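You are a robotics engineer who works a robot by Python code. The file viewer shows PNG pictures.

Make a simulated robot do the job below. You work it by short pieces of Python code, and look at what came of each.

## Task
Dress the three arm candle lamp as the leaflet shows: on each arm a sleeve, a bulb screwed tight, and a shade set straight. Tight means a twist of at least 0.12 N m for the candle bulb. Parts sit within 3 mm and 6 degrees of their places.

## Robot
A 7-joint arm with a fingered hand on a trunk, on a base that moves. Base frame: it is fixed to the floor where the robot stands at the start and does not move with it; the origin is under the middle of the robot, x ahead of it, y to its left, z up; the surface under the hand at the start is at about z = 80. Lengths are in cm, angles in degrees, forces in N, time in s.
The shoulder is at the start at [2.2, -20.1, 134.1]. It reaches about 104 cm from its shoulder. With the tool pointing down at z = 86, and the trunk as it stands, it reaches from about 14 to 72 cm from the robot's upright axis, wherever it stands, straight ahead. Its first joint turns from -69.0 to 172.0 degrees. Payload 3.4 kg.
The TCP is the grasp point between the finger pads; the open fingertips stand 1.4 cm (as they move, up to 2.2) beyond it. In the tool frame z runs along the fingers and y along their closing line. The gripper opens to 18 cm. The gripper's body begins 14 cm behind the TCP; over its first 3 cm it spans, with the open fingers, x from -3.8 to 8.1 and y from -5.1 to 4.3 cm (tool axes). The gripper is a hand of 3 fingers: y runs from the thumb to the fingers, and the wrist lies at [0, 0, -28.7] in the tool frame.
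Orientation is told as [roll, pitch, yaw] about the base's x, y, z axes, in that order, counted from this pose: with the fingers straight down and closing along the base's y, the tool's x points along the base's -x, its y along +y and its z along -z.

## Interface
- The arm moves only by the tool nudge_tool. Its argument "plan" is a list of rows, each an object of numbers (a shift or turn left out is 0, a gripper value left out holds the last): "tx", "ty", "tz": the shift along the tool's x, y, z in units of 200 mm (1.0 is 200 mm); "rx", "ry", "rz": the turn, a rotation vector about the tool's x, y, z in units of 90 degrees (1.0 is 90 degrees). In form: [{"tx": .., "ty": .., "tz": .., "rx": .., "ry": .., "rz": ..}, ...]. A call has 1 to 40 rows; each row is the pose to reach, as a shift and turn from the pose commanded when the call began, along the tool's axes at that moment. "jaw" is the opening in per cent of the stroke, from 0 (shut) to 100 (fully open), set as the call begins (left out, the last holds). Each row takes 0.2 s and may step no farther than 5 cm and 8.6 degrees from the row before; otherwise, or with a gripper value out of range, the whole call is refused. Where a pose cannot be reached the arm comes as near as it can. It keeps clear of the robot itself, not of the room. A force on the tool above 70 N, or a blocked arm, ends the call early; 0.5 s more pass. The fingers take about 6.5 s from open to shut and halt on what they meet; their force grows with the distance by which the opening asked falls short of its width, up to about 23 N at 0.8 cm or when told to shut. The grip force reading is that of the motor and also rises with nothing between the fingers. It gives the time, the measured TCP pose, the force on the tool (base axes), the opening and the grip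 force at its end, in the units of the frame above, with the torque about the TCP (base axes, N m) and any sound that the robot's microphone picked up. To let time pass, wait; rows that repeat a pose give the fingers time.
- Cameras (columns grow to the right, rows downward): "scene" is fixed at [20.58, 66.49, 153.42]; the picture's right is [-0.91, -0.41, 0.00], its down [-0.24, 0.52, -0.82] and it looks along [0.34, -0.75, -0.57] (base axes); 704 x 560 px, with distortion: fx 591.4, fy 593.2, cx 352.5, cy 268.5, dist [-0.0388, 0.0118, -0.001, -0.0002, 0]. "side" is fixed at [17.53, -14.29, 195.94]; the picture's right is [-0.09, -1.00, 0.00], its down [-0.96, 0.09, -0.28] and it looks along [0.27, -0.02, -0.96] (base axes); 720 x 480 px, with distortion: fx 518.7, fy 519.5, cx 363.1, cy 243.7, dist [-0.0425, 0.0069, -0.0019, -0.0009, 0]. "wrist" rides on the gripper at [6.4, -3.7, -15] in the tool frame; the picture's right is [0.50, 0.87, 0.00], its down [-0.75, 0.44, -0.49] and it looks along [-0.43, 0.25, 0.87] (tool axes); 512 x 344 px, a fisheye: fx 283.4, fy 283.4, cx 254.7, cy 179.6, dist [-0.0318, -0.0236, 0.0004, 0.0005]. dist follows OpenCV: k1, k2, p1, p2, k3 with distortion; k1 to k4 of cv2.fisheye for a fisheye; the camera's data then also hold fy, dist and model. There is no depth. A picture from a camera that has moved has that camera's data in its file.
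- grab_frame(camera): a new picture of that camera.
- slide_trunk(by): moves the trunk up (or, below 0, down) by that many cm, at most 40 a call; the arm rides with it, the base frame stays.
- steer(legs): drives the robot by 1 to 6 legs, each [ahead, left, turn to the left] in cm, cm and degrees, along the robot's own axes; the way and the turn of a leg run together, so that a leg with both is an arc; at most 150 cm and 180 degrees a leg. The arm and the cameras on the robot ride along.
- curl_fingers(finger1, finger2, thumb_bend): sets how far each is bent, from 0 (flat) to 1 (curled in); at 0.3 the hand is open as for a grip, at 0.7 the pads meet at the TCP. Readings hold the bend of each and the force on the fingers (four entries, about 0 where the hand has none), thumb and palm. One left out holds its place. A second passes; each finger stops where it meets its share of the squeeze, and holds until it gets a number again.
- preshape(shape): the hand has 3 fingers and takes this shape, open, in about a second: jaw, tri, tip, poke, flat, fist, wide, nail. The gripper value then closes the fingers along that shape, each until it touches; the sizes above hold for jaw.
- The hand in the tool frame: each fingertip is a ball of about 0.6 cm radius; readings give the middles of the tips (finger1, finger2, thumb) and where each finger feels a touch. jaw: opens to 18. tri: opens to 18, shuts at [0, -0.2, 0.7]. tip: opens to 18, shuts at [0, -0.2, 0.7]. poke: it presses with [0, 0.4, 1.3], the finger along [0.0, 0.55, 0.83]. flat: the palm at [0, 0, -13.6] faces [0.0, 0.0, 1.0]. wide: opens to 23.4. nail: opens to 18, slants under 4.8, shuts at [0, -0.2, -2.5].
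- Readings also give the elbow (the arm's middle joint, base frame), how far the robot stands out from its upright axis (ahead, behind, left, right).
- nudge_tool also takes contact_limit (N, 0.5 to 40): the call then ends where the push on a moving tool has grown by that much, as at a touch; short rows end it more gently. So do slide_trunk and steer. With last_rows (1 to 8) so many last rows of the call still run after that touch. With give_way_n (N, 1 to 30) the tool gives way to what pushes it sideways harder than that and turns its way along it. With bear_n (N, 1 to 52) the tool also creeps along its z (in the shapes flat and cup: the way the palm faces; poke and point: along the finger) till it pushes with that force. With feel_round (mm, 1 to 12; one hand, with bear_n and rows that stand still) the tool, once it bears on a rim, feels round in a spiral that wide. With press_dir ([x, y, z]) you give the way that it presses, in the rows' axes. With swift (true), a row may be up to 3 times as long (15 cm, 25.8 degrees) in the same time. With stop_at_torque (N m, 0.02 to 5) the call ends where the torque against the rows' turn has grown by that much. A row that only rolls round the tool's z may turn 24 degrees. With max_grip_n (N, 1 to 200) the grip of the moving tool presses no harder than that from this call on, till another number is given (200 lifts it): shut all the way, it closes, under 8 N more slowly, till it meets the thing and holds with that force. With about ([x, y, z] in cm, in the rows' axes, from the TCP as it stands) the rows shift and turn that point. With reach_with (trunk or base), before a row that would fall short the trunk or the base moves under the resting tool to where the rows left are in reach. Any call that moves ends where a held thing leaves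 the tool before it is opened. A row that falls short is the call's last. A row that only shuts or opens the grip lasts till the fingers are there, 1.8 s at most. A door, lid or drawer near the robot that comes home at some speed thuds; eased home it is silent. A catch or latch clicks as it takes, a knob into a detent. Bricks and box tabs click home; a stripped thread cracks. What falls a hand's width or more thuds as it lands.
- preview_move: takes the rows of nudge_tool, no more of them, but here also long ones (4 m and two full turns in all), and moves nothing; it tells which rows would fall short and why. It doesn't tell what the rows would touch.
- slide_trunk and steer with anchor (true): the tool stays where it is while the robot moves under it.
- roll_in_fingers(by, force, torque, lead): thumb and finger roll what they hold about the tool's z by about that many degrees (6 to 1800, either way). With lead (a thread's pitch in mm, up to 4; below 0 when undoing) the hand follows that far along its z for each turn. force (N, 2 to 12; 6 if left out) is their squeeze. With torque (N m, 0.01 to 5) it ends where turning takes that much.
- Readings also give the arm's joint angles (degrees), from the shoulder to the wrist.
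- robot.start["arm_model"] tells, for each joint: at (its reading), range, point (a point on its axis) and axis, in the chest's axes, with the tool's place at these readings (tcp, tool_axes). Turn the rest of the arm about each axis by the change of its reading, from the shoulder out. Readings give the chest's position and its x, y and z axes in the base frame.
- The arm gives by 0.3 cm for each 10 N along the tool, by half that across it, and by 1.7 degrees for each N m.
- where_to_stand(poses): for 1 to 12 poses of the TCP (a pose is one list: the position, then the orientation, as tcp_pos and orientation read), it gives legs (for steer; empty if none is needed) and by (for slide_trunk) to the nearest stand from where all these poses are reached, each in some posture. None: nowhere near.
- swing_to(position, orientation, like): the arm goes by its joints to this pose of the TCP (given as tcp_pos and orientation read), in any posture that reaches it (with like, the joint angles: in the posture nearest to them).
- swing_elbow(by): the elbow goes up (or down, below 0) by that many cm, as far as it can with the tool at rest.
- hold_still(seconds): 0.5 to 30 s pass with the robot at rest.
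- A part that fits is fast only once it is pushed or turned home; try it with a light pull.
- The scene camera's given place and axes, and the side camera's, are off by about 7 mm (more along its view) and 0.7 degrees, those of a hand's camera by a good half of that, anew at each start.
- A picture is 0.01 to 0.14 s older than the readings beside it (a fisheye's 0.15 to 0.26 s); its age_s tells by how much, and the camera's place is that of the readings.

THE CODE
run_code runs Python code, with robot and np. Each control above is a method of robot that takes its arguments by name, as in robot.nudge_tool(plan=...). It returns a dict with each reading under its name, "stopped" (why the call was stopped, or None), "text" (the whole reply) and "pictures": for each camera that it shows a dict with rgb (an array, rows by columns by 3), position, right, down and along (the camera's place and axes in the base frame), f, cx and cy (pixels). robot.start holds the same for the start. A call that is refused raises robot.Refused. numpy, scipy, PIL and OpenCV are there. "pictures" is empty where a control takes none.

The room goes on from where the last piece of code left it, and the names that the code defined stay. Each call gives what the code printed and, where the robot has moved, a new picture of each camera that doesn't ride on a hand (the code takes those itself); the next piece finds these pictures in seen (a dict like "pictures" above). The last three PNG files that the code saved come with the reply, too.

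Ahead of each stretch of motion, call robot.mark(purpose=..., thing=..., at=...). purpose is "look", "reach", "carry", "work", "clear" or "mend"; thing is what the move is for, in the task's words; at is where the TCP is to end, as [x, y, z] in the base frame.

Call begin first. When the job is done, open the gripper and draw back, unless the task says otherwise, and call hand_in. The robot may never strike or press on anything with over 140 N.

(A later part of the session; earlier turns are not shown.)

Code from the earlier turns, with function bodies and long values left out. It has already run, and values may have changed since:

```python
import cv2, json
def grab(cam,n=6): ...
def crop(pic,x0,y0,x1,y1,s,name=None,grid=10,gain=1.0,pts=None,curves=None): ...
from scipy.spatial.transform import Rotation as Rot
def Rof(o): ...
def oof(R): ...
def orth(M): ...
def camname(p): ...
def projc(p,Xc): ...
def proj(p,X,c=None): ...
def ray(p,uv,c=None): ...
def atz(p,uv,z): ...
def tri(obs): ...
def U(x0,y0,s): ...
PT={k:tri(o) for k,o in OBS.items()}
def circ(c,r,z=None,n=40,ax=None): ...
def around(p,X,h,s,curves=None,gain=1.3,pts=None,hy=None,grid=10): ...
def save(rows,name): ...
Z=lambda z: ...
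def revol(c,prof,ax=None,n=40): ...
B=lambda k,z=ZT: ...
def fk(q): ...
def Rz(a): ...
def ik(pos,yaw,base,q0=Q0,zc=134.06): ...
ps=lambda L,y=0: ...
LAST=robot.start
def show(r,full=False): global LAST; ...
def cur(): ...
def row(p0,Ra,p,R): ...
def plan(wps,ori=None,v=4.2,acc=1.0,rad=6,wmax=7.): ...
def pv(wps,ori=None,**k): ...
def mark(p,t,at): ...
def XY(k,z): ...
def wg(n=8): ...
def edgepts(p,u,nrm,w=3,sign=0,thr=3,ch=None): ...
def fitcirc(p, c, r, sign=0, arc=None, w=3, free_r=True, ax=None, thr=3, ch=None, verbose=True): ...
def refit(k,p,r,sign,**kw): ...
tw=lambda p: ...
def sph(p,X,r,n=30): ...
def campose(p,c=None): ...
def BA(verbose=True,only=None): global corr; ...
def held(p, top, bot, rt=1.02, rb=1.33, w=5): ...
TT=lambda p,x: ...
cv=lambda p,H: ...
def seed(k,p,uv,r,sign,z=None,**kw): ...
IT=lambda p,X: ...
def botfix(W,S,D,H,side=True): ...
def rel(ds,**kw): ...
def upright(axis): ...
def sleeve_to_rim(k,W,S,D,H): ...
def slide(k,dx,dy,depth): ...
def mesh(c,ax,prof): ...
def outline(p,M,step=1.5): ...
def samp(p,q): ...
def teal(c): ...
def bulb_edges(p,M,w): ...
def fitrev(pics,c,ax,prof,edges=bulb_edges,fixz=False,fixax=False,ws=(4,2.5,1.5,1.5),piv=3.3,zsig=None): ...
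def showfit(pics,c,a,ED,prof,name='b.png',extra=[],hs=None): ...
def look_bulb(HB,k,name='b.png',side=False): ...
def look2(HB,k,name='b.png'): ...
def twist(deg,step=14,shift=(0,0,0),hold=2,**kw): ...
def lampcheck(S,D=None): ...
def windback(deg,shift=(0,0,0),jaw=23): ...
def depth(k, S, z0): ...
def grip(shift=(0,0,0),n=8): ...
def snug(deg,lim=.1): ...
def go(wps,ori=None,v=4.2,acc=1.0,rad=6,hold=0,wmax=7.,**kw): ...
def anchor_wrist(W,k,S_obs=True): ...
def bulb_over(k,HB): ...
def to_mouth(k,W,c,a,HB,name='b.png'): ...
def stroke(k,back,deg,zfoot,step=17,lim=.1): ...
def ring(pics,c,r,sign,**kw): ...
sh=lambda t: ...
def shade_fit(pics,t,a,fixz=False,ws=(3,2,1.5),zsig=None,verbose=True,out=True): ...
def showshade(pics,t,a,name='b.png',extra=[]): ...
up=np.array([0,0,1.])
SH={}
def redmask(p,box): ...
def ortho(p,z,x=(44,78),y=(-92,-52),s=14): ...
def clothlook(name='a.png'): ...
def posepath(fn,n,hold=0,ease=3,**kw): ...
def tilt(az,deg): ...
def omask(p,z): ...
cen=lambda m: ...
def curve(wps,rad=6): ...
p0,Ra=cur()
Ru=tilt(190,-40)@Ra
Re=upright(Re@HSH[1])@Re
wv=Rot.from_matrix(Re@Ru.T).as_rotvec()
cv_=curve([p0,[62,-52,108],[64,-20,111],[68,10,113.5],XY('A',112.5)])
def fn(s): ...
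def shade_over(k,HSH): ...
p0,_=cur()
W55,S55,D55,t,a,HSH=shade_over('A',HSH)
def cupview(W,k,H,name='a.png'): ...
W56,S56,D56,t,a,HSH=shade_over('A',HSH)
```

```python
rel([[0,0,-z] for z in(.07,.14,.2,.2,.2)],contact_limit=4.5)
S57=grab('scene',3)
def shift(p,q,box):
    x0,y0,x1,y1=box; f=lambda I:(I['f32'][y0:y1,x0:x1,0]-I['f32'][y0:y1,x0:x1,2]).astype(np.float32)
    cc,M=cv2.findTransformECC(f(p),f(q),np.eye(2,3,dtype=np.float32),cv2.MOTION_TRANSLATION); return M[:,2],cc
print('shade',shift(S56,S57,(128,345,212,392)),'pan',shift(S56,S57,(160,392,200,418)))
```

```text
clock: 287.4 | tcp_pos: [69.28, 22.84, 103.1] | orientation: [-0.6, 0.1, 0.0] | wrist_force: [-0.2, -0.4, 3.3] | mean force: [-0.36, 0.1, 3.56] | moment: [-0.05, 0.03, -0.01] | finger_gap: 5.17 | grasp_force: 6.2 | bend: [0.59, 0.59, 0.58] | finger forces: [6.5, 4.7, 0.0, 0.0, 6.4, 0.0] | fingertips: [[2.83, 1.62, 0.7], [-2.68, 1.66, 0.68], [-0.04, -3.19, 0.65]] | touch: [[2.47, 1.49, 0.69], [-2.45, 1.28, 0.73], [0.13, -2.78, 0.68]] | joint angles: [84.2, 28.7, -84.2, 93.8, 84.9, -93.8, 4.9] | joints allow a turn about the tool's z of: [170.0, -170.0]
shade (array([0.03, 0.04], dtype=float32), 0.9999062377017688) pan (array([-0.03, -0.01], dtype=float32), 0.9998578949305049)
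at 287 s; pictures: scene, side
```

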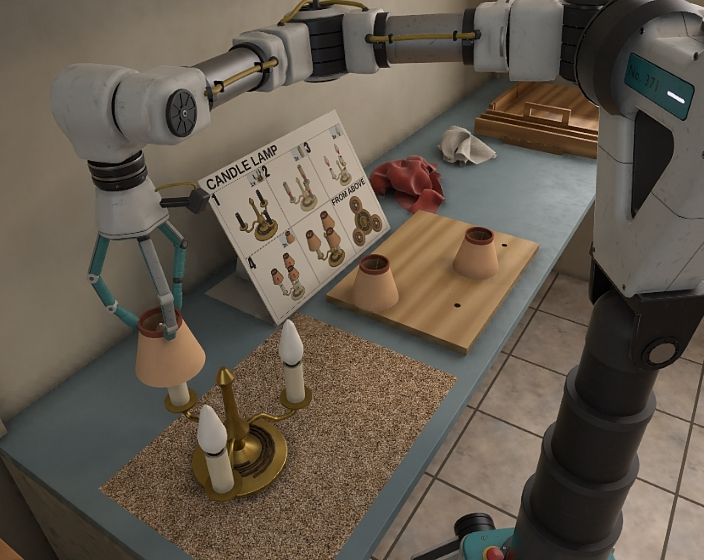

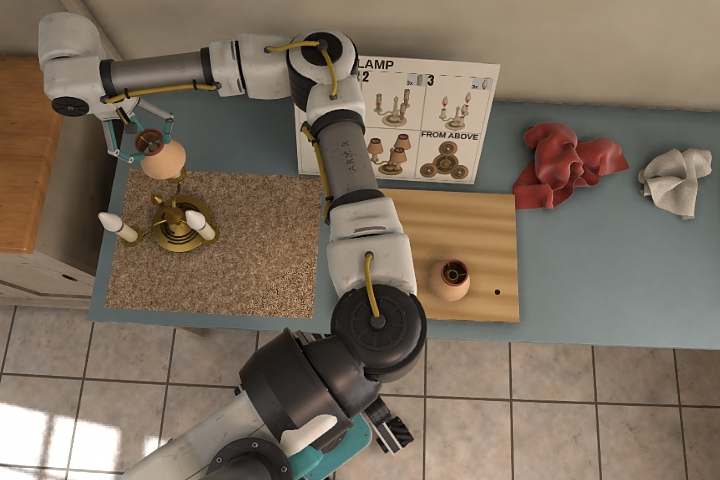

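```python
def letgo(jaw=41):
    p0,Ra=cur(); b=row(p0,Ra,p0+[0,0,.12],Ra); return show(robot.nudge_tool(plan=[b,b,b],jaw=jaw))
mark('clear','shade',[67,12,108.5])
letgo()
assert LAST['finger_gap']>6.5
go([XY('A',109.5),[66,10,108.5]],[0,0,15],v=3.6,acc=.9,rad=3)
t,a=SH['sh2']; mark('reach','shade',t+Z(.15))
show(robot.steer(legs=[[3.1,14.6,-30]])); print(LAST['robot x, y, heading'])
go([[54,-24,103],t+Z(10),t+Z(4.2)],[0,0,0],v=4.4,acc=1,rad=4)
def shade_below(t,a=up):
    W=wg(); S=grab('scene',3); D=grab('side',3)
    tw_,aw=shade_fit([W],t,a,ws=(7,4,3,2,1.5)); print(IT(W,tw_),np.degrees(W['R'].T@aw)[:2]); showshade([W,S,D],tw_,aw); return W,S,D,tw_,aw
W58,S58,D58,t,a=shade_below(t)
tA,aA=shade_fit([S58,D58],PT['A']+Z(8.3),up); print(tA-PT['A']); showshade([S58,D58],tA,aA,'a.png')
```

```text
clock: 288.5 | tcp_pos: [69.39, 22.68, 103.01] | orientation: [-0.6, 0.1, 0.0] | wrist_force: [0.3, 0.5, -0.7] | mean force: [0.15, -0.09, 0.5] | moment: [-0.03, 0.02, 0.01] | finger_gap: 7.24 | grasp_force: 0.0 | bend: [0.54, 0.54, 0.54] | finger forces: [0.0, 0.0, 0.0, 0.0, 0.0, 0.0] | fingertips: [[3.68, 2.04, 0.81], [-3.71, 2.13, 0.74], [-0.08, -4.18, 0.68]] | joint angles: [84.1, 28.9, -84.2, 94.1, 84.8, -93.8, 5.0] | joints allow a turn about the tool's z of: [170.0, -170.0]
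clock: 290.8 | tcp_pos: [65.86, 10.38, 108.48] | orientation: [-0.3, -0.1, 14.9] | wrist_force: [-0.5, -0.2, 0.1] | moment: [-0.03, -0.01, 0.0] | finger_gap: 7.27 | grasp_force: 0.1 | bend: [0.54, 0.54, 0.54] | finger forces: [0.0, 0.1, 0.0, 0.1, 0.0, 0.0] | fingertips: [[3.68, 2.04, 0.81], [-3.71, 2.13, 0.74], [0.06, -4.38, 0.7]] | joint angles: [86.6, 47.7, -79.8, 117.4, 91.0, -98.2, -5.2] | joints allow a turn about the tool's z of: [170.0, -160.0]
clock: 292.6 | tcp_pos: [63.23, -3.64, 108.56] | orientation: [-0.1, 0.2, -15.3] | wrist_force: [0.0, 0.4, 0.3] | moment: [0.0, 0.03, 0.03] | finger_gap: 7.27 | grasp_force: 0.1 | bend: [0.54, 0.54, 0.54] | finger forces: [0.0, 0.0, 0.1, 0.0, 0.0, 0.0] | fingertips: [[3.68, 2.04, 0.81], [-3.71, 2.13, 0.74], [0.06, -4.38, 0.7]] | joint angles: [86.4, 48.2, -79.6, 117.3, 91.1, -98.0, -5.9]
[10.84, 14.43, -0.2]
clock: 296.6 | tcp_pos: [40.19, -36.13, 94.06] | orientation: [0.0, -0.2, -0.2] | wrist_force: [0.2, -0.3, 0.7] | moment: [0.01, -0.01, -0.02] | finger_gap: 7.27 | grasp_force: 0.1 | bend: [0.54, 0.54, 0.54] | finger forces: [0.0, 0.0, 0.1, 0.1, 0.0, 0.0] | fingertips: [[3.68, 2.04, 0.81], [-3.71, 2.13, 0.74], [0.06, -4.38, 0.7]] | joint angles: [69.1, 105.0, -92.6, 133.6, 77.1, -69.7, -59.1] | joints allow a turn about the tool's z of: [230.0, -110.0]
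  top [ 40.33 -36.34  90.14] cup [ 40.3  -36.37  87.54] lean [0.61 0.75] [185, 133] med 0.16
[-0.13 -0.2   3.92] [-0.8   0.75]
  top [ 69.24  22.79 102.99] cup [ 69.2   22.79 100.39] lean [ 0.83 -0.01] [143, 62, 99, 49] med 0.31
[-0.01 -0.02  8.29]
at 297 s; pictures: scene, side, b.png, a.png
```

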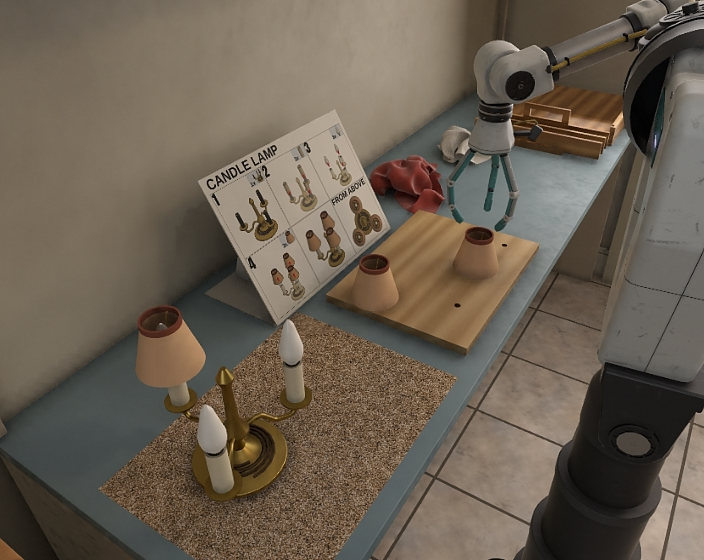

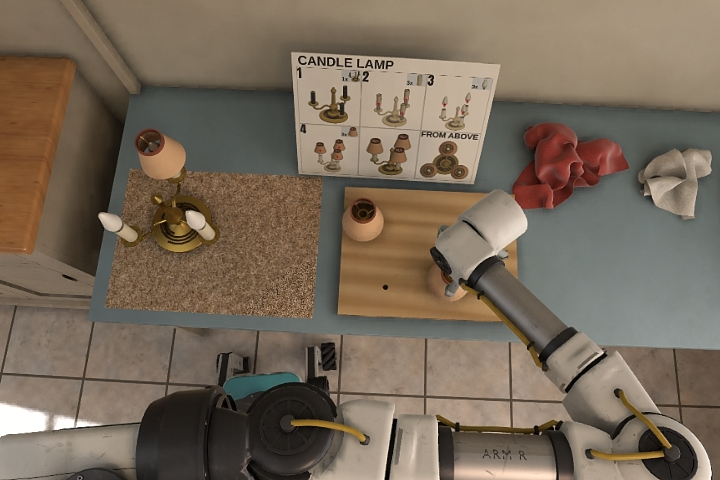

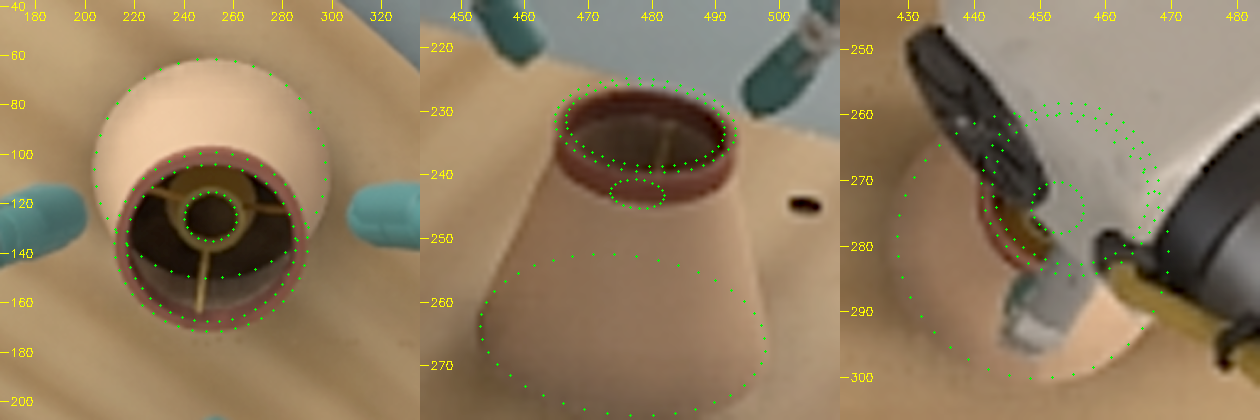

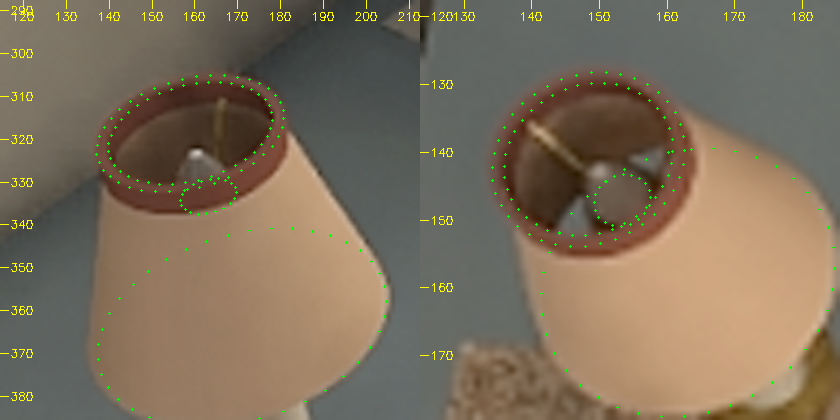

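```python
def shade_grip(W,t):
    o=IT(W,t); p0,Ra=cur()
    go([p0+Ra@np.array([o[0]*.8,o[1]*.8,o[2]-.08])],[0,0,0],v=1.5,acc=.5,jaw=37)
    W=wg(); tw_,aw=shade_fit([W],t,up,ws=(6,4,3,2,1.5)); o=IT(W,tw_); print(o)
    assert np.hypot(*o[:2])<.35 and -.25<o[2]<.3
    show(robot.nudge_tool(plan=[{},{},{}],jaw=0,max_grip_n=6))
    W=wg(); tw_,aw=shade_fit([W],tw_,aw,ws=(6,4,3,2,1.5)); H=(IT(W,tw_),W['R'].T@aw); print(H[0],np.degrees(H[1][:2]))
    assert 4.8<LAST['finger_gap']<5.7 and LAST['grasp_force']>3.5
    return H
HSH=shade_grip(W58,t)
mark('carry','shade',XY('C',103.1)); p0,_=cur()
go([[p0[0],p0[1],101],[55,-14,111],[55,10,113.5],XY('C',112.5)],[0,0,0],v=4.5,acc=.9,rad=6)
W59,S59,D59,t,a,HSH=shade_over('C',HSH)
```

```text
clock: 298.0 | tcp_pos: [40.46, -36.59, 90.13] | orientation: [0.1, -0.1, -0.1] | wrist_force: [-0.9, 0.2, 1.0] | moment: [-0.01, 0.0, 0.01] | finger_gap: 6.73 | grasp_force: 0.1 | bend: [0.55, 0.55, 0.55] | finger forces: [0.1, 0.1, 0.0, 0.0, 0.0, 0.0] | fingertips: [[3.42, 2.02, 0.65], [-3.36, 1.91, 0.77], [0.0, -4.0, 0.74]] | joint angles: [65.8, 102.2, -96.2, 130.7, 72.8, -64.2, -57.7] | joints allow a turn about the tool's z of: [230.0, -110.0]
  top [ 40.29 -36.42  89.94] cup [ 40.26 -36.45  87.34] lean [0.61 0.5 ] [220, 163] med 0.13
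[0.18 0.17 0.19]
clock: 299.6 | tcp_pos: [40.46, -36.61, 90.13] | orientation: [0.0, -0.2, -0.2] | wrist_force: [0.4, -0.3, 0.2] | mean force: [-0.13, 0.0, 0.07] | moment: [-0.03, -0.03, 0.01] | finger_gap: 5.2 | grasp_force: 5.9 | bend: [0.58, 0.59, 0.58] | finger forces: [5.0, 5.0, 0.1, 0.1, 5.2, 0.0] | fingertips: [[2.83, 1.65, 0.76], [-2.84, 1.64, 0.69], [0.0, -3.18, 0.68]] | touch: [[2.49, 1.46, 0.72], [-2.28, 1.37, 0.68], [-0.02, -2.63, 0.71]] | joint angles: [65.8, 102.2, -96.2, 130.7, 72.7, -64.1, -57.7] | joints allow a turn about the tool's z of: [230.0, -110.0]
  top [ 40.31 -36.38  90.15] cup [ 40.27 -36.41  87.55] lean [0.79 0.63] [198, 147] med 0.21
[ 0.15  0.23 -0.02] [-0.98  0.63]
clock: 305.2 | tcp_pos: [54.79, 32.42, 112.43] | orientation: [0.3, 0.2, 0.3] | wrist_force: [0.4, -0.6, -0.5] | moment: [0.02, 0.02, 0.01] | finger_gap: 5.2 | grasp_force: 5.9 | bend: [0.58, 0.59, 0.58] | finger forces: [4.8, 5.5, 0.0, 0.1, 5.6, 0.0] | fingertips: [[2.71, 1.67, 0.66], [-2.84, 1.64, 0.69], [0.0, -3.18, 0.68]] | touch: [[2.46, 1.35, 0.72], [-2.46, 1.35, 0.7], [-0.07, -2.68, 0.66]] | joint angles: [92.2, 1.3, -80.6, 102.3, 93.8, -98.6, 10.9] | joints allow a turn about the tool's z of: [160.0, -180.0]
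  top [ 54.73  32.6  112.31] cup [ 54.68  32.58 109.71] lean [0.97 0.42] [190, 118] med 0.20
  in tool [0.06 0.18 0.12] [-0.77  0.71] cup from axis [-0.46  0.36 14.99]
  top [ 54.78  32.64 112.22] cup [ 54.72  32.61 109.62] lean [1.26 0.55] [184, 122, 120, 42] med 0.28
  w+s cup from axis [-0.42  0.39 14.9 ]
  top [ 54.96  32.6  112.11] cup [ 54.85  32.6  109.52] lean [ 2.36 -0.05] [138, 44, 84, 17] med 0.32
  s+d cup from axis [-0.29  0.38 14.79]
at 305 s; pictures: scene, side, b.png
```

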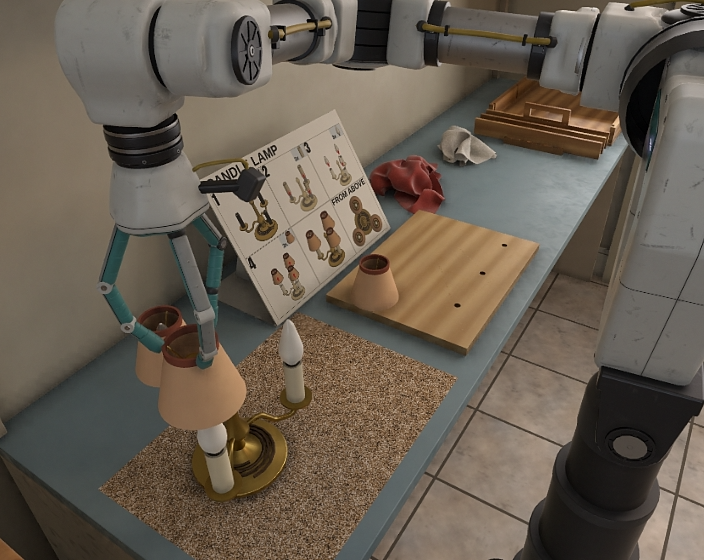

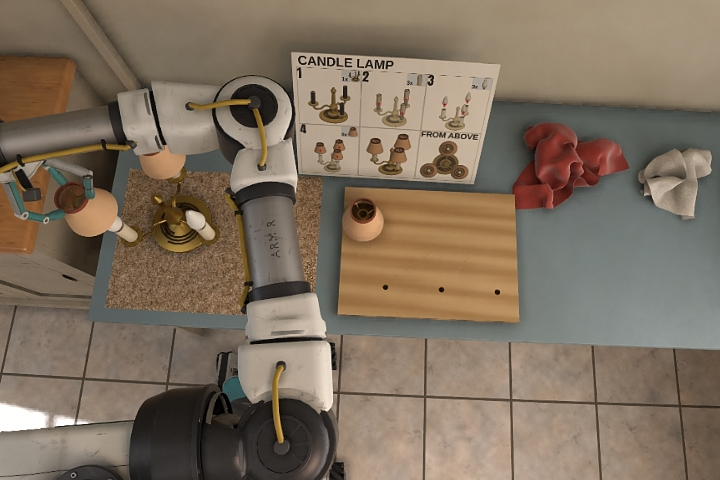

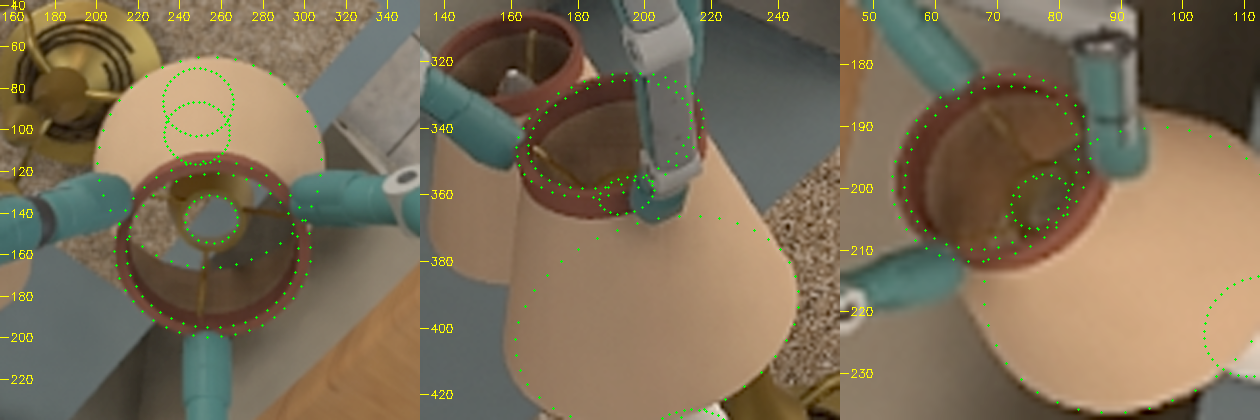

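```python
p0,_=cur(); q=p0+[.38,-.38,0]
go([[q[0],q[1],109.5],[q[0],q[1],104.8]],[.1,-.5,0],v=1.8,acc=.6,rad=1.5)
W60,S60,D60,t,a,HSH=shade_over('C',HSH); cupview(W60,'C',HSH)
```

```text
clock: 307.2 | tcp_pos: [55.16, 32.13, 104.65] | orientation: [-0.3, -0.4, -0.1] | wrist_force: [0.1, 0.2, 0.1] | moment: [0.01, 0.0, 0.01] | finger_gap: 5.2 | grasp_force: 6.4 | bend: [0.59, 0.59, 0.58] | finger forces: [4.8, 5.0, 0.0, 0.0, 5.7, 0.0] | fingertips: [[2.79, 1.52, 0.73], [-2.84, 1.64, 0.69], [0.0, -3.18, 0.68]] | touch: [[2.49, 1.45, 0.66], [-2.38, 1.28, 0.7], [-0.11, -2.79, 0.57]] | joint angles: [87.5, 2.1, -87.4, 103.4, 87.5, -93.5, 11.1] | joints allow a turn about the tool's z of: [160.0, -180.0]
  top [ 55.    32.25 104.47] cup [ 54.98  32.2  101.87] lean [0.49 1.04] [189, 120] med 0.27
  in tool [0.16 0.12 0.18] [-0.89  0.74] cup from axis [-0.17 -0.02  7.15]
  top [ 54.99  32.23 104.5 ] cup [ 54.97  32.19 101.9 ] lean [0.37 0.97] [187, 120, 124, 47] med 0.30
  w+s cup from axis [-0.17 -0.03  7.18]
  top [ 55.19  32.15 104.4 ] cup [ 55.14  32.12 101.8 ] lean [1.29 0.63] [132, 47, 76, 43] med 0.31
  s+d cup from axis [-0.01 -0.1   7.08]
at 307 s; pictures: scene, side, b.png, a.png
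```

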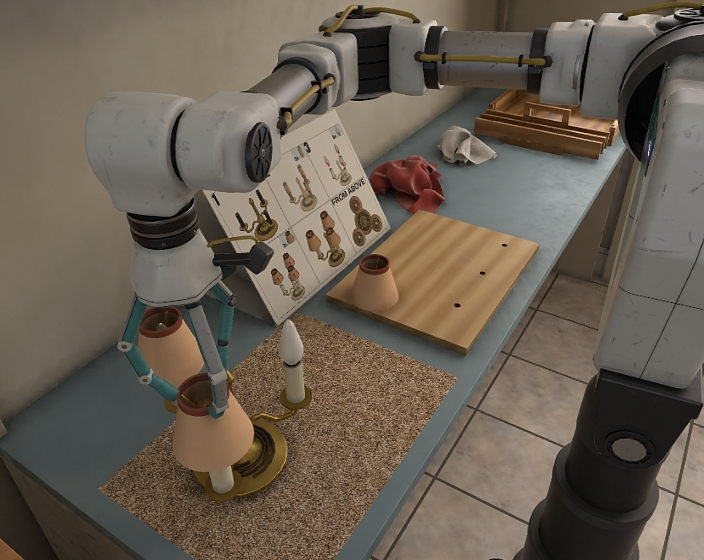

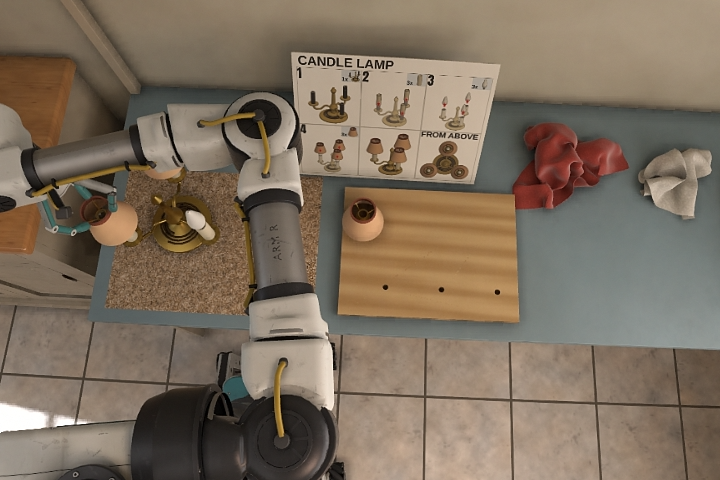

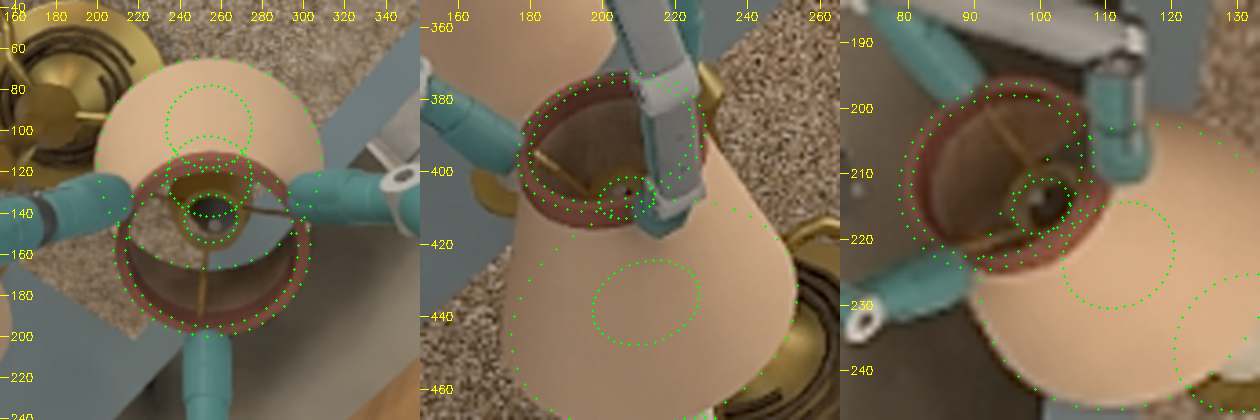

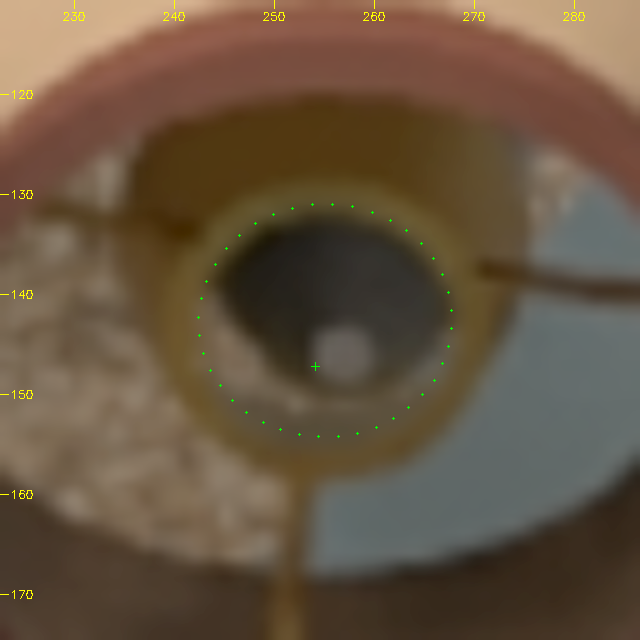

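```python
rel([[.01,.13,-z] for z in np.arange(.2,2.3,.17)],contact_limit=3.5)
W61,S61,D61,t,a,HSH=shade_over('C',HSH); cupview(W61,'C',HSH)
```

```text
clock: 309.9 | tcp_pos: [55.24, 32.2, 103.31] | orientation: [-0.3, -0.3, -0.1] | wrist_force: [-0.3, -0.9, 0.7] | moment: [-0.02, 0.01, 0.04] | finger_gap: 5.2 | grasp_force: 5.6 | bend: [0.59, 0.59, 0.58] | finger forces: [4.7, 4.9, 0.1, 0.0, 5.7, 0.1] | fingertips: [[2.79, 1.52, 0.73], [-2.71, 1.6, 0.69], [-0.01, -3.19, 0.75]] | touch: [[2.51, 1.39, 0.65], [-2.37, 1.31, 0.66], [-0.03, -2.76, 0.69]] | joint angles: [86.4, 1.9, -88.4, 103.0, 86.2, -92.8, 10.8] | joints allow a turn about the tool's z of: [160.0, -180.0] | stopped in row 11: the force on the tool changed by as much as was asked; the commanded pose now lies on the row's line, as far along as the tool got
  top [ 55.12  32.25 103.25] cup [ 55.09  32.22 100.65] lean [0.66 0.73] [188, 126] med 0.19
  in tool [0.12 0.05 0.05] [-0.96  0.43] cup from axis [-0.05 -0.    5.93]
  top [ 55.22  32.3  103.12] cup [ 55.14  32.28 100.52] lean [1.64 0.53] [191, 123, 120, 38] med 0.34
  w+s cup from axis [-0.    0.05  5.8 ]
  top [ 55.23  32.24 102.99] cup [ 55.15  32.24 100.4 ] lean [1.88 0.09] [124, 44, 78, 40] med 0.28
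  s+d cup from axis [0.   0.01 5.67]
at 310 s; pictures: scene, side, b.png, a.png
```

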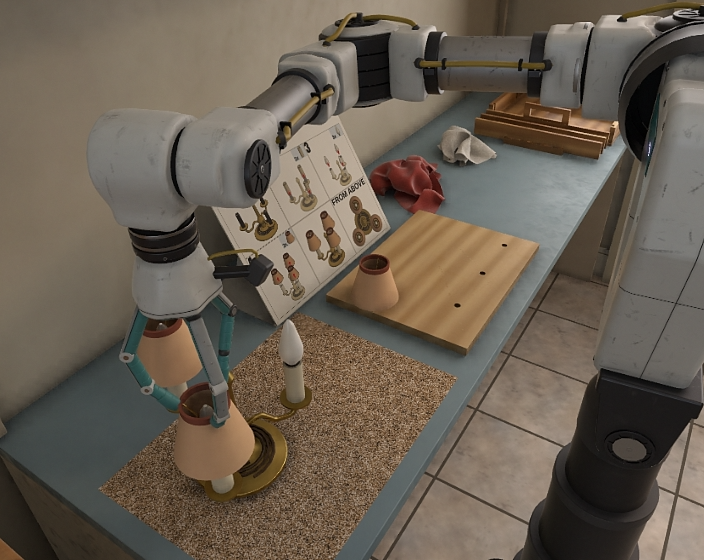

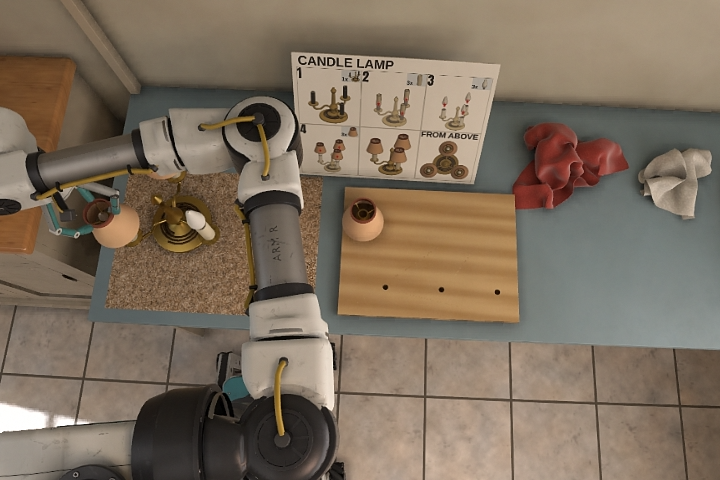

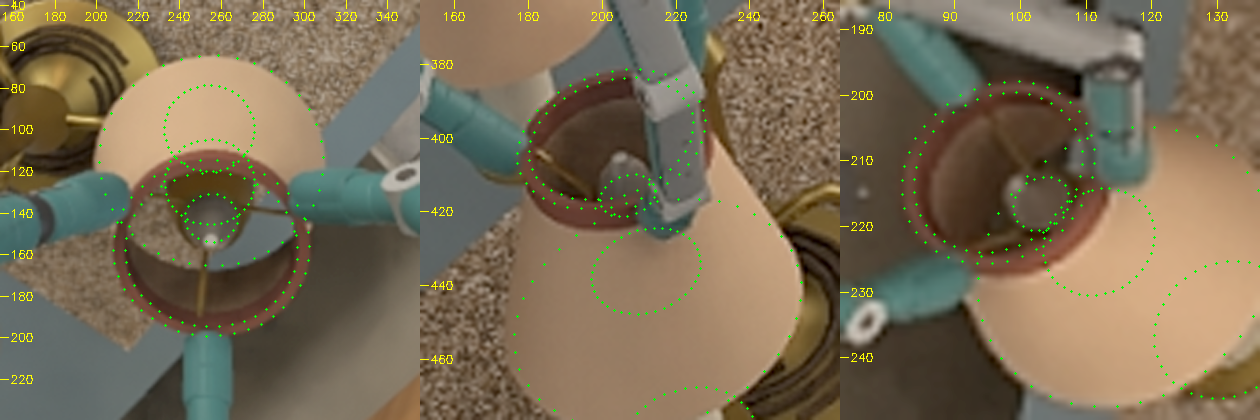

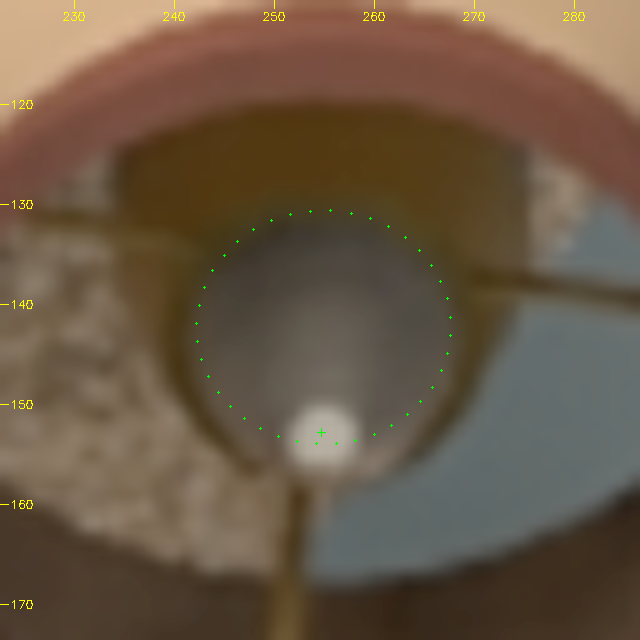

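```python
mark('clear','shade',XY('C',109))
letgo()
assert LAST['finger_gap']>6.5
t,a=SH['sh1']; mark('reach','shade',t+Z(.2))
go([XY('C',110.5),[55.5,2,109],t+Z(12),t+Z(4.3)],[0,0,0],v=4.5,acc=1,rad=4)
W62,S62,D62,t,a=shade_below(t)
for k in 'AC':
    tk,ak=shade_fit([S62,D62],PT[k]+Z(8.3),up); print(tk-PT[k])
```

```text
clock: 311.2 | tcp_pos: [55.19, 32.28, 103.36] | orientation: [-0.3, -0.3, -0.1] | wrist_force: [-0.2, -0.2, 0.2] | mean force: [0.11, -0.09, 0.11] | moment: [-0.03, -0.01, -0.02] | finger_gap: 7.25 | grasp_force: 0.0 | bend: [0.54, 0.54, 0.54] | finger forces: [0.0, 0.1, 0.0, 0.1, 0.1, 0.1] | fingertips: [[3.68, 2.1, 0.73], [-3.67, 2.07, 0.7], [-0.03, -4.28, 0.72]] | joint angles: [86.5, 2.0, -88.3, 103.2, 86.2, -92.8, 11.0] | joints allow a turn about the tool's z of: [160.0, -180.0]
clock: 315.4 | tcp_pos: [55.94, -18.54, 94.29] | orientation: [0.1, -0.2, 0.0] | wrist_force: [0.2, -0.3, 0.7] | moment: [-0.01, 0.05, -0.01] | finger_gap: 7.29 | grasp_force: 0.1 | bend: [0.54, 0.54, 0.54] | finger forces: [0.0, 0.0, 0.1, 0.0, 0.0, 0.0] | fingertips: [[3.68, 2.1, 0.73], [-3.68, 2.24, 0.76], [-0.03, -4.28, 0.72]] | joint angles: [68.9, 71.1, -83.9, 126.1, 75.6, -82.6, -34.5] | joints allow a turn about the tool's z of: [210.0, -130.0]
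  top [ 55.75 -18.52  89.98] cup [ 55.72 -18.54  87.38] lean [0.67 0.41] [196, 137] med 0.15
[0.2  0.01 4.31] [-0.87  0.51]
  top [ 69.25  22.79 102.97] cup [ 69.21  22.8  100.37] lean [ 0.86 -0.27] [145, 63, 99, 49] med 0.36
[-0.01 -0.02  8.27]
  top [ 55.17  32.23 103.  ] cup [ 55.12  32.23 100.4 ] lean [ 1.12 -0.07] [135, 81, 93, 52] med 0.34
[0.02 0.01 8.28]
at 315 s; pictures: scene, side, b.png
```

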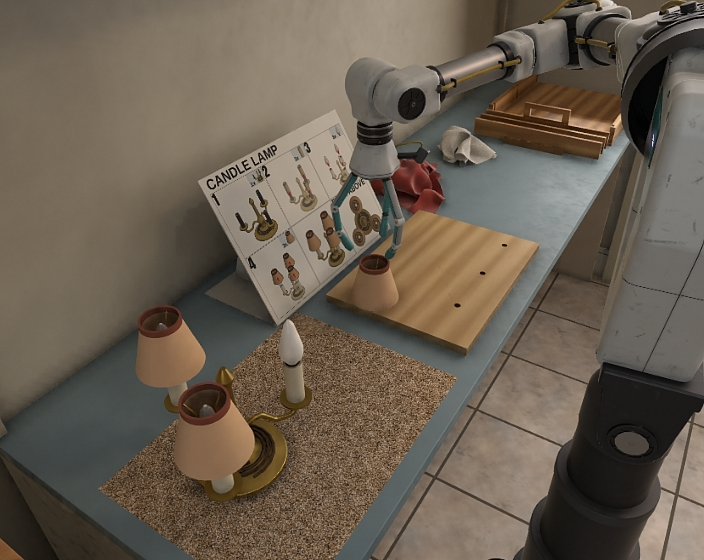

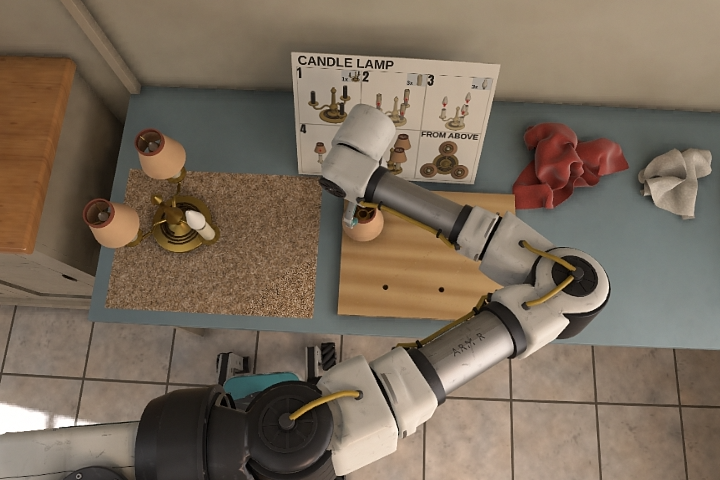

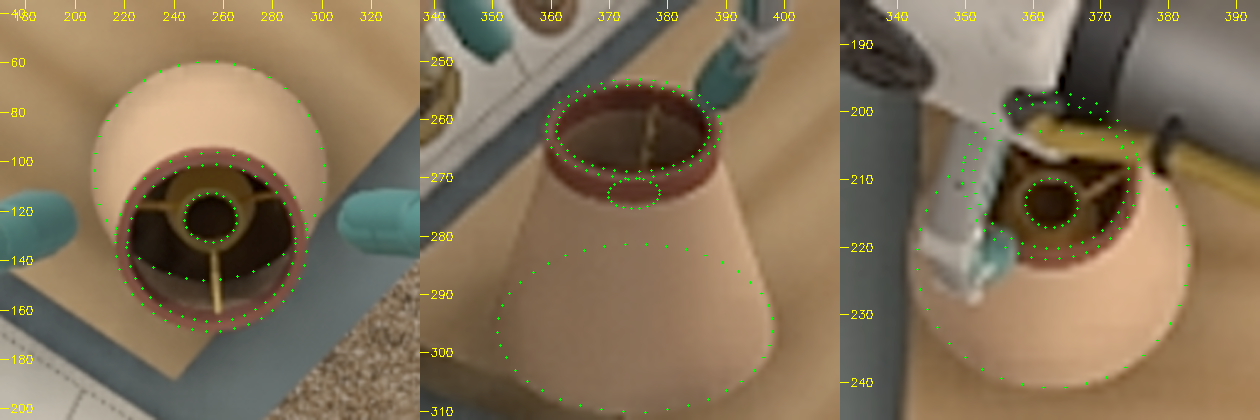

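```python
HSH=shade_grip(W62,t)
mark('carry','shade',XY('B',103.1)); p0,_=cur()
go([[p0[0],p0[1],103],[54.5,1,113.5],XY('B',112.3)],[0,0,0],v=4.3,acc=.9,rad=6)
W63,S63,D63,t,a,HSH=shade_over('B',HSH)
```

```text
clock: 316.9 | tcp_pos: [55.66, -18.56, 89.96] | orientation: [-0.1, 0.4, 0.0] | wrist_force: [0.4, 0.3, 0.3] | moment: [-0.02, 0.01, 0.0] | finger_gap: 6.61 | grasp_force: 0.0 | bend: [0.55, 0.55, 0.55] | finger forces: [0.1, 0.1, 0.0, 0.0, 0.1, 0.1] | fingertips: [[3.4, 2.03, 0.81], [-3.44, 1.95, 0.65], [-0.01, -3.95, 0.72]] | joint angles: [64.8, 69.6, -85.9, 123.7, 71.4, -79.0, -34.5] | joints allow a turn about the tool's z of: [210.0, -130.0]
  top [ 55.75 -18.64  90.08] cup [ 55.72 -18.66  87.48] lean [0.58 0.41] [221, 168] med 0.18
[-0.09 -0.08 -0.12]
clock: 318.8 | tcp_pos: [55.67, -18.57, 89.96] | orientation: [-0.1, 0.4, 0.0] | wrist_force: [0.9, 0.0, -0.8] | mean force: [-0.05, -0.07, 0.14] | moment: [0.01, 0.0, 0.0] | finger_gap: 5.09 | grasp_force: 6.2 | bend: [0.59, 0.58, 0.59] | finger forces: [5.4, 5.4, 0.1, 0.1, 5.3, 0.0] | fingertips: [[2.75, 1.54, 0.67], [-2.9, 1.62, 0.61], [0.05, -3.22, 0.74]] | touch: [[2.34, 1.37, 0.67], [-2.49, 1.48, 0.63], [-0.07, -2.76, 0.68]] | joint angles: [64.7, 69.6, -85.9, 123.7, 71.3, -79.0, -34.4] | joints allow a turn about the tool's z of: [210.0, -130.0]
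  top [ 55.69 -18.59  90.13] cup [ 55.66 -18.6   87.53] lean [0.78 0.2 ] [201, 161] med 0.20
[-0.02 -0.02 -0.17] [-0.38  0.1 ]
clock: 322.6 | tcp_pos: [53.81, 15.4, 112.45] | orientation: [0.0, -0.3, -0.1] | wrist_force: [-0.2, 0.3, 0.3] | moment: [-0.01, -0.04, -0.02] | finger_gap: 5.12 | grasp_force: 6.5 | bend: [0.59, 0.58, 0.59] | finger forces: [5.6, 5.9, 0.0, 0.1, 5.2, 0.0] | fingertips: [[2.62, 1.54, 0.72], [-2.9, 1.62, 0.61], [0.05, -3.22, 0.74]] | touch: [[2.29, 1.47, 0.68], [-2.51, 1.48, 0.67], [0.0, -2.76, 0.68]] | joint angles: [92.7, 26.6, -80.0, 124.7, 97.8, -98.0, 8.7] | joints allow a turn about the tool's z of: [210.0, -180.0]
  top [ 53.87  15.33 112.61] cup [ 53.86  15.32 110.01] lean [0.37 0.21] [196, 137] med 0.29
  in tool [-0.06 -0.07 -0.16] [-0.67  0.21] cup from axis [-0.2   0.02 15.28]
  top [ 54.    15.41 112.43] cup [ 53.95  15.38 109.83] lean [1.2  0.77] [191, 114, 112, 26] med 0.27
  w+s cup from axis [-0.11  0.08 15.11]
  top [ 54.02  15.36 112.36] cup [ 53.97  15.35 109.76] lean [1.11 0.31] [115, 25, 78, 34] med 0.30
  s+d cup from axis [-0.09  0.05 15.03]
at 323 s; pictures: scene, side, b.png
```

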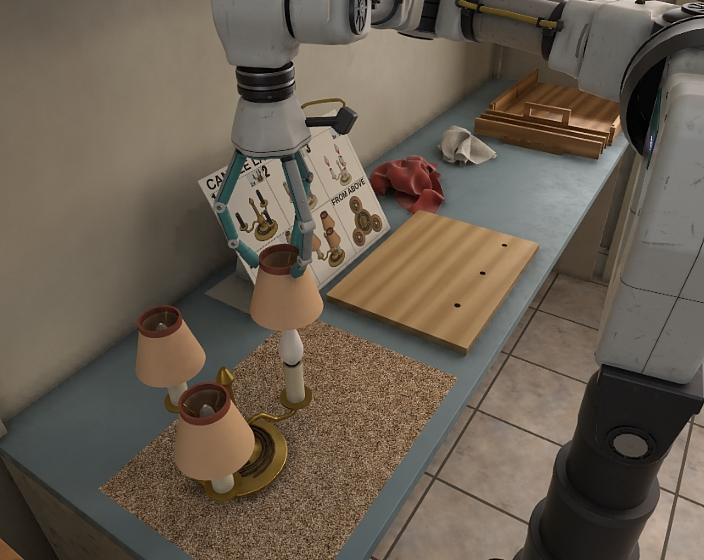

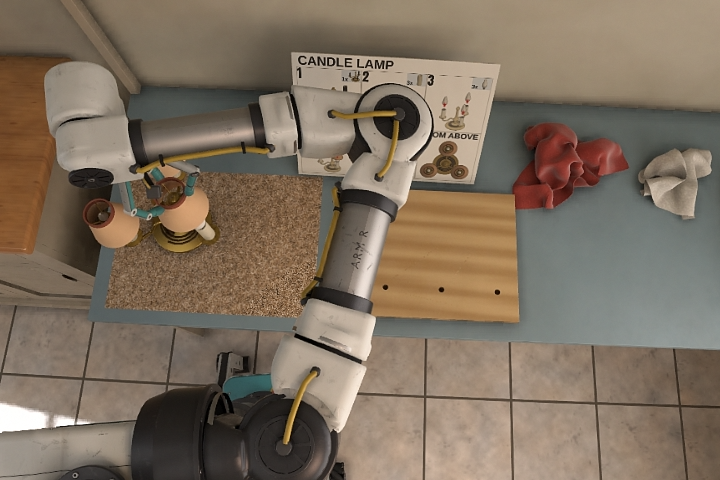

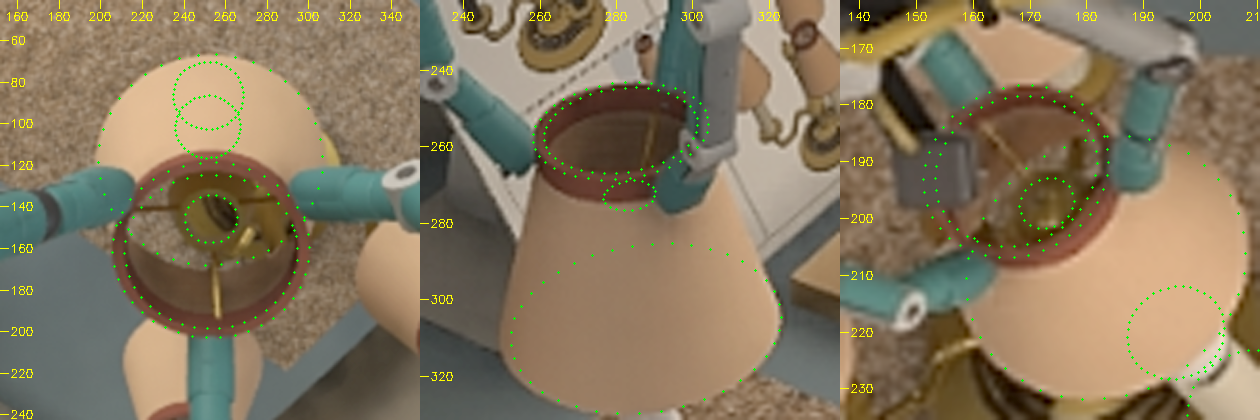

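```python
p0,_=cur()
go([[p0[0]+.12,p0[1]-.05,104.7]],None,v=1.8,acc=.6)
W64,S64,D64,t,a,HSH=shade_over('B',HSH); d=t-2.6*a-PT['B']
if np.hypot(*d[:2])<.3:
    rel([[-d[0],-d[1],-z] for z in np.arange(.2,2.5,.17)],contact_limit=3.5)
    W65,S65,D65,t,a,HSH=shade_over('B',HSH); cupview(W65,'B',HSH)
```

```text
clock: 324.4 | tcp_pos: [53.89, 15.24, 104.68] | orientation: [0.0, -0.3, -0.1] | wrist_force: [0.3, -0.1, 0.1] | moment: [0.01, 0.02, 0.0] | finger_gap: 5.11 | grasp_force: 5.8 | bend: [0.59, 0.58, 0.59] | finger forces: [5.6, 6.2, 0.0, 0.0, 5.4, 0.0] | fingertips: [[2.71, 1.72, 0.75], [-2.85, 1.69, 0.67], [0.05, -3.22, 0.74]] | touch: [[2.33, 1.47, 0.68], [-2.52, 1.45, 0.66], [-0.1, -2.65, 0.65]] | joint angles: [85.6, 27.3, -86.2, 125.7, 87.3, -94.0, 8.1] | joints allow a turn about the tool's z of: [160.0, -180.0]
  top [ 53.93  15.36 104.81] cup [ 53.92  15.34 102.21] lean [0.35 0.26] [188, 133] med 0.30
  in tool [-0.04  0.12 -0.13] [-0.65  0.26] cup from axis [-0.14  0.05  7.49]
  top [ 53.98  15.39 104.72] cup [ 53.96  15.37 102.12] lean [0.59 0.44] [184, 136, 104, 30] med 0.30
  w+s cup from axis [-0.1   0.08  7.4 ]
  top [ 54.14  15.28 104.54] cup [ 54.09  15.26 101.95] lean [1.03 0.31] [108, 30, 75, 20] med 0.30
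  s+d cup from axis [ 0.03 -0.03  7.22]
clock: 327.2 | tcp_pos: [54.01, 15.23, 103.05] | orientation: [0.1, -0.2, -0.1] | wrist_force: [-1.7, 0.5, 0.4] | moment: [-0.01, 0.06, 0.0] | finger_gap: 5.11 | grasp_force: 5.9 | bend: [0.59, 0.58, 0.59] | finger forces: [6.8, 5.5, 0.0, 0.0, 5.3, 0.1] | fingertips: [[2.83, 1.62, 0.73], [-2.83, 1.67, 0.65], [0.05, -3.22, 0.74]] | touch: [[2.39, 1.46, 0.8], [-2.42, 1.62, 0.67], [-0.04, -2.57, 0.65]] | joint angles: [84.2, 27.4, -87.3, 125.4, 85.3, -93.1, 7.6] | joints allow a turn about the tool's z of: [160.0, -180.0] | stopped in row 12: the force on the tool changed by as much as was asked; the commanded pose now lies on the row's line, as far along as the tool got
  top [ 53.94  15.29 103.29] cup [ 53.9   15.28 100.69] lean [0.89 0.25] [191, 137] med 0.25
  in tool [ 0.07  0.07 -0.24] [-1.08  0.35] cup from axis [-0.16 -0.01  5.97]
  top [ 54.07  15.38 103.11] cup [ 53.99  15.34 100.51] lean [1.7  0.78] [183, 118, 96, 25] med 0.26
  w+s cup from axis [-0.07  0.05  5.79]
  top [ 54.17  15.26 102.94] cup [ 54.09  15.26 100.34] lean [1.9  0.01] [105, 27, 78, 28] med 0.27
  s+d cup from axis [ 0.03 -0.03  5.62]
at 327 s; pictures: scene, side, b.png, a.png
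```

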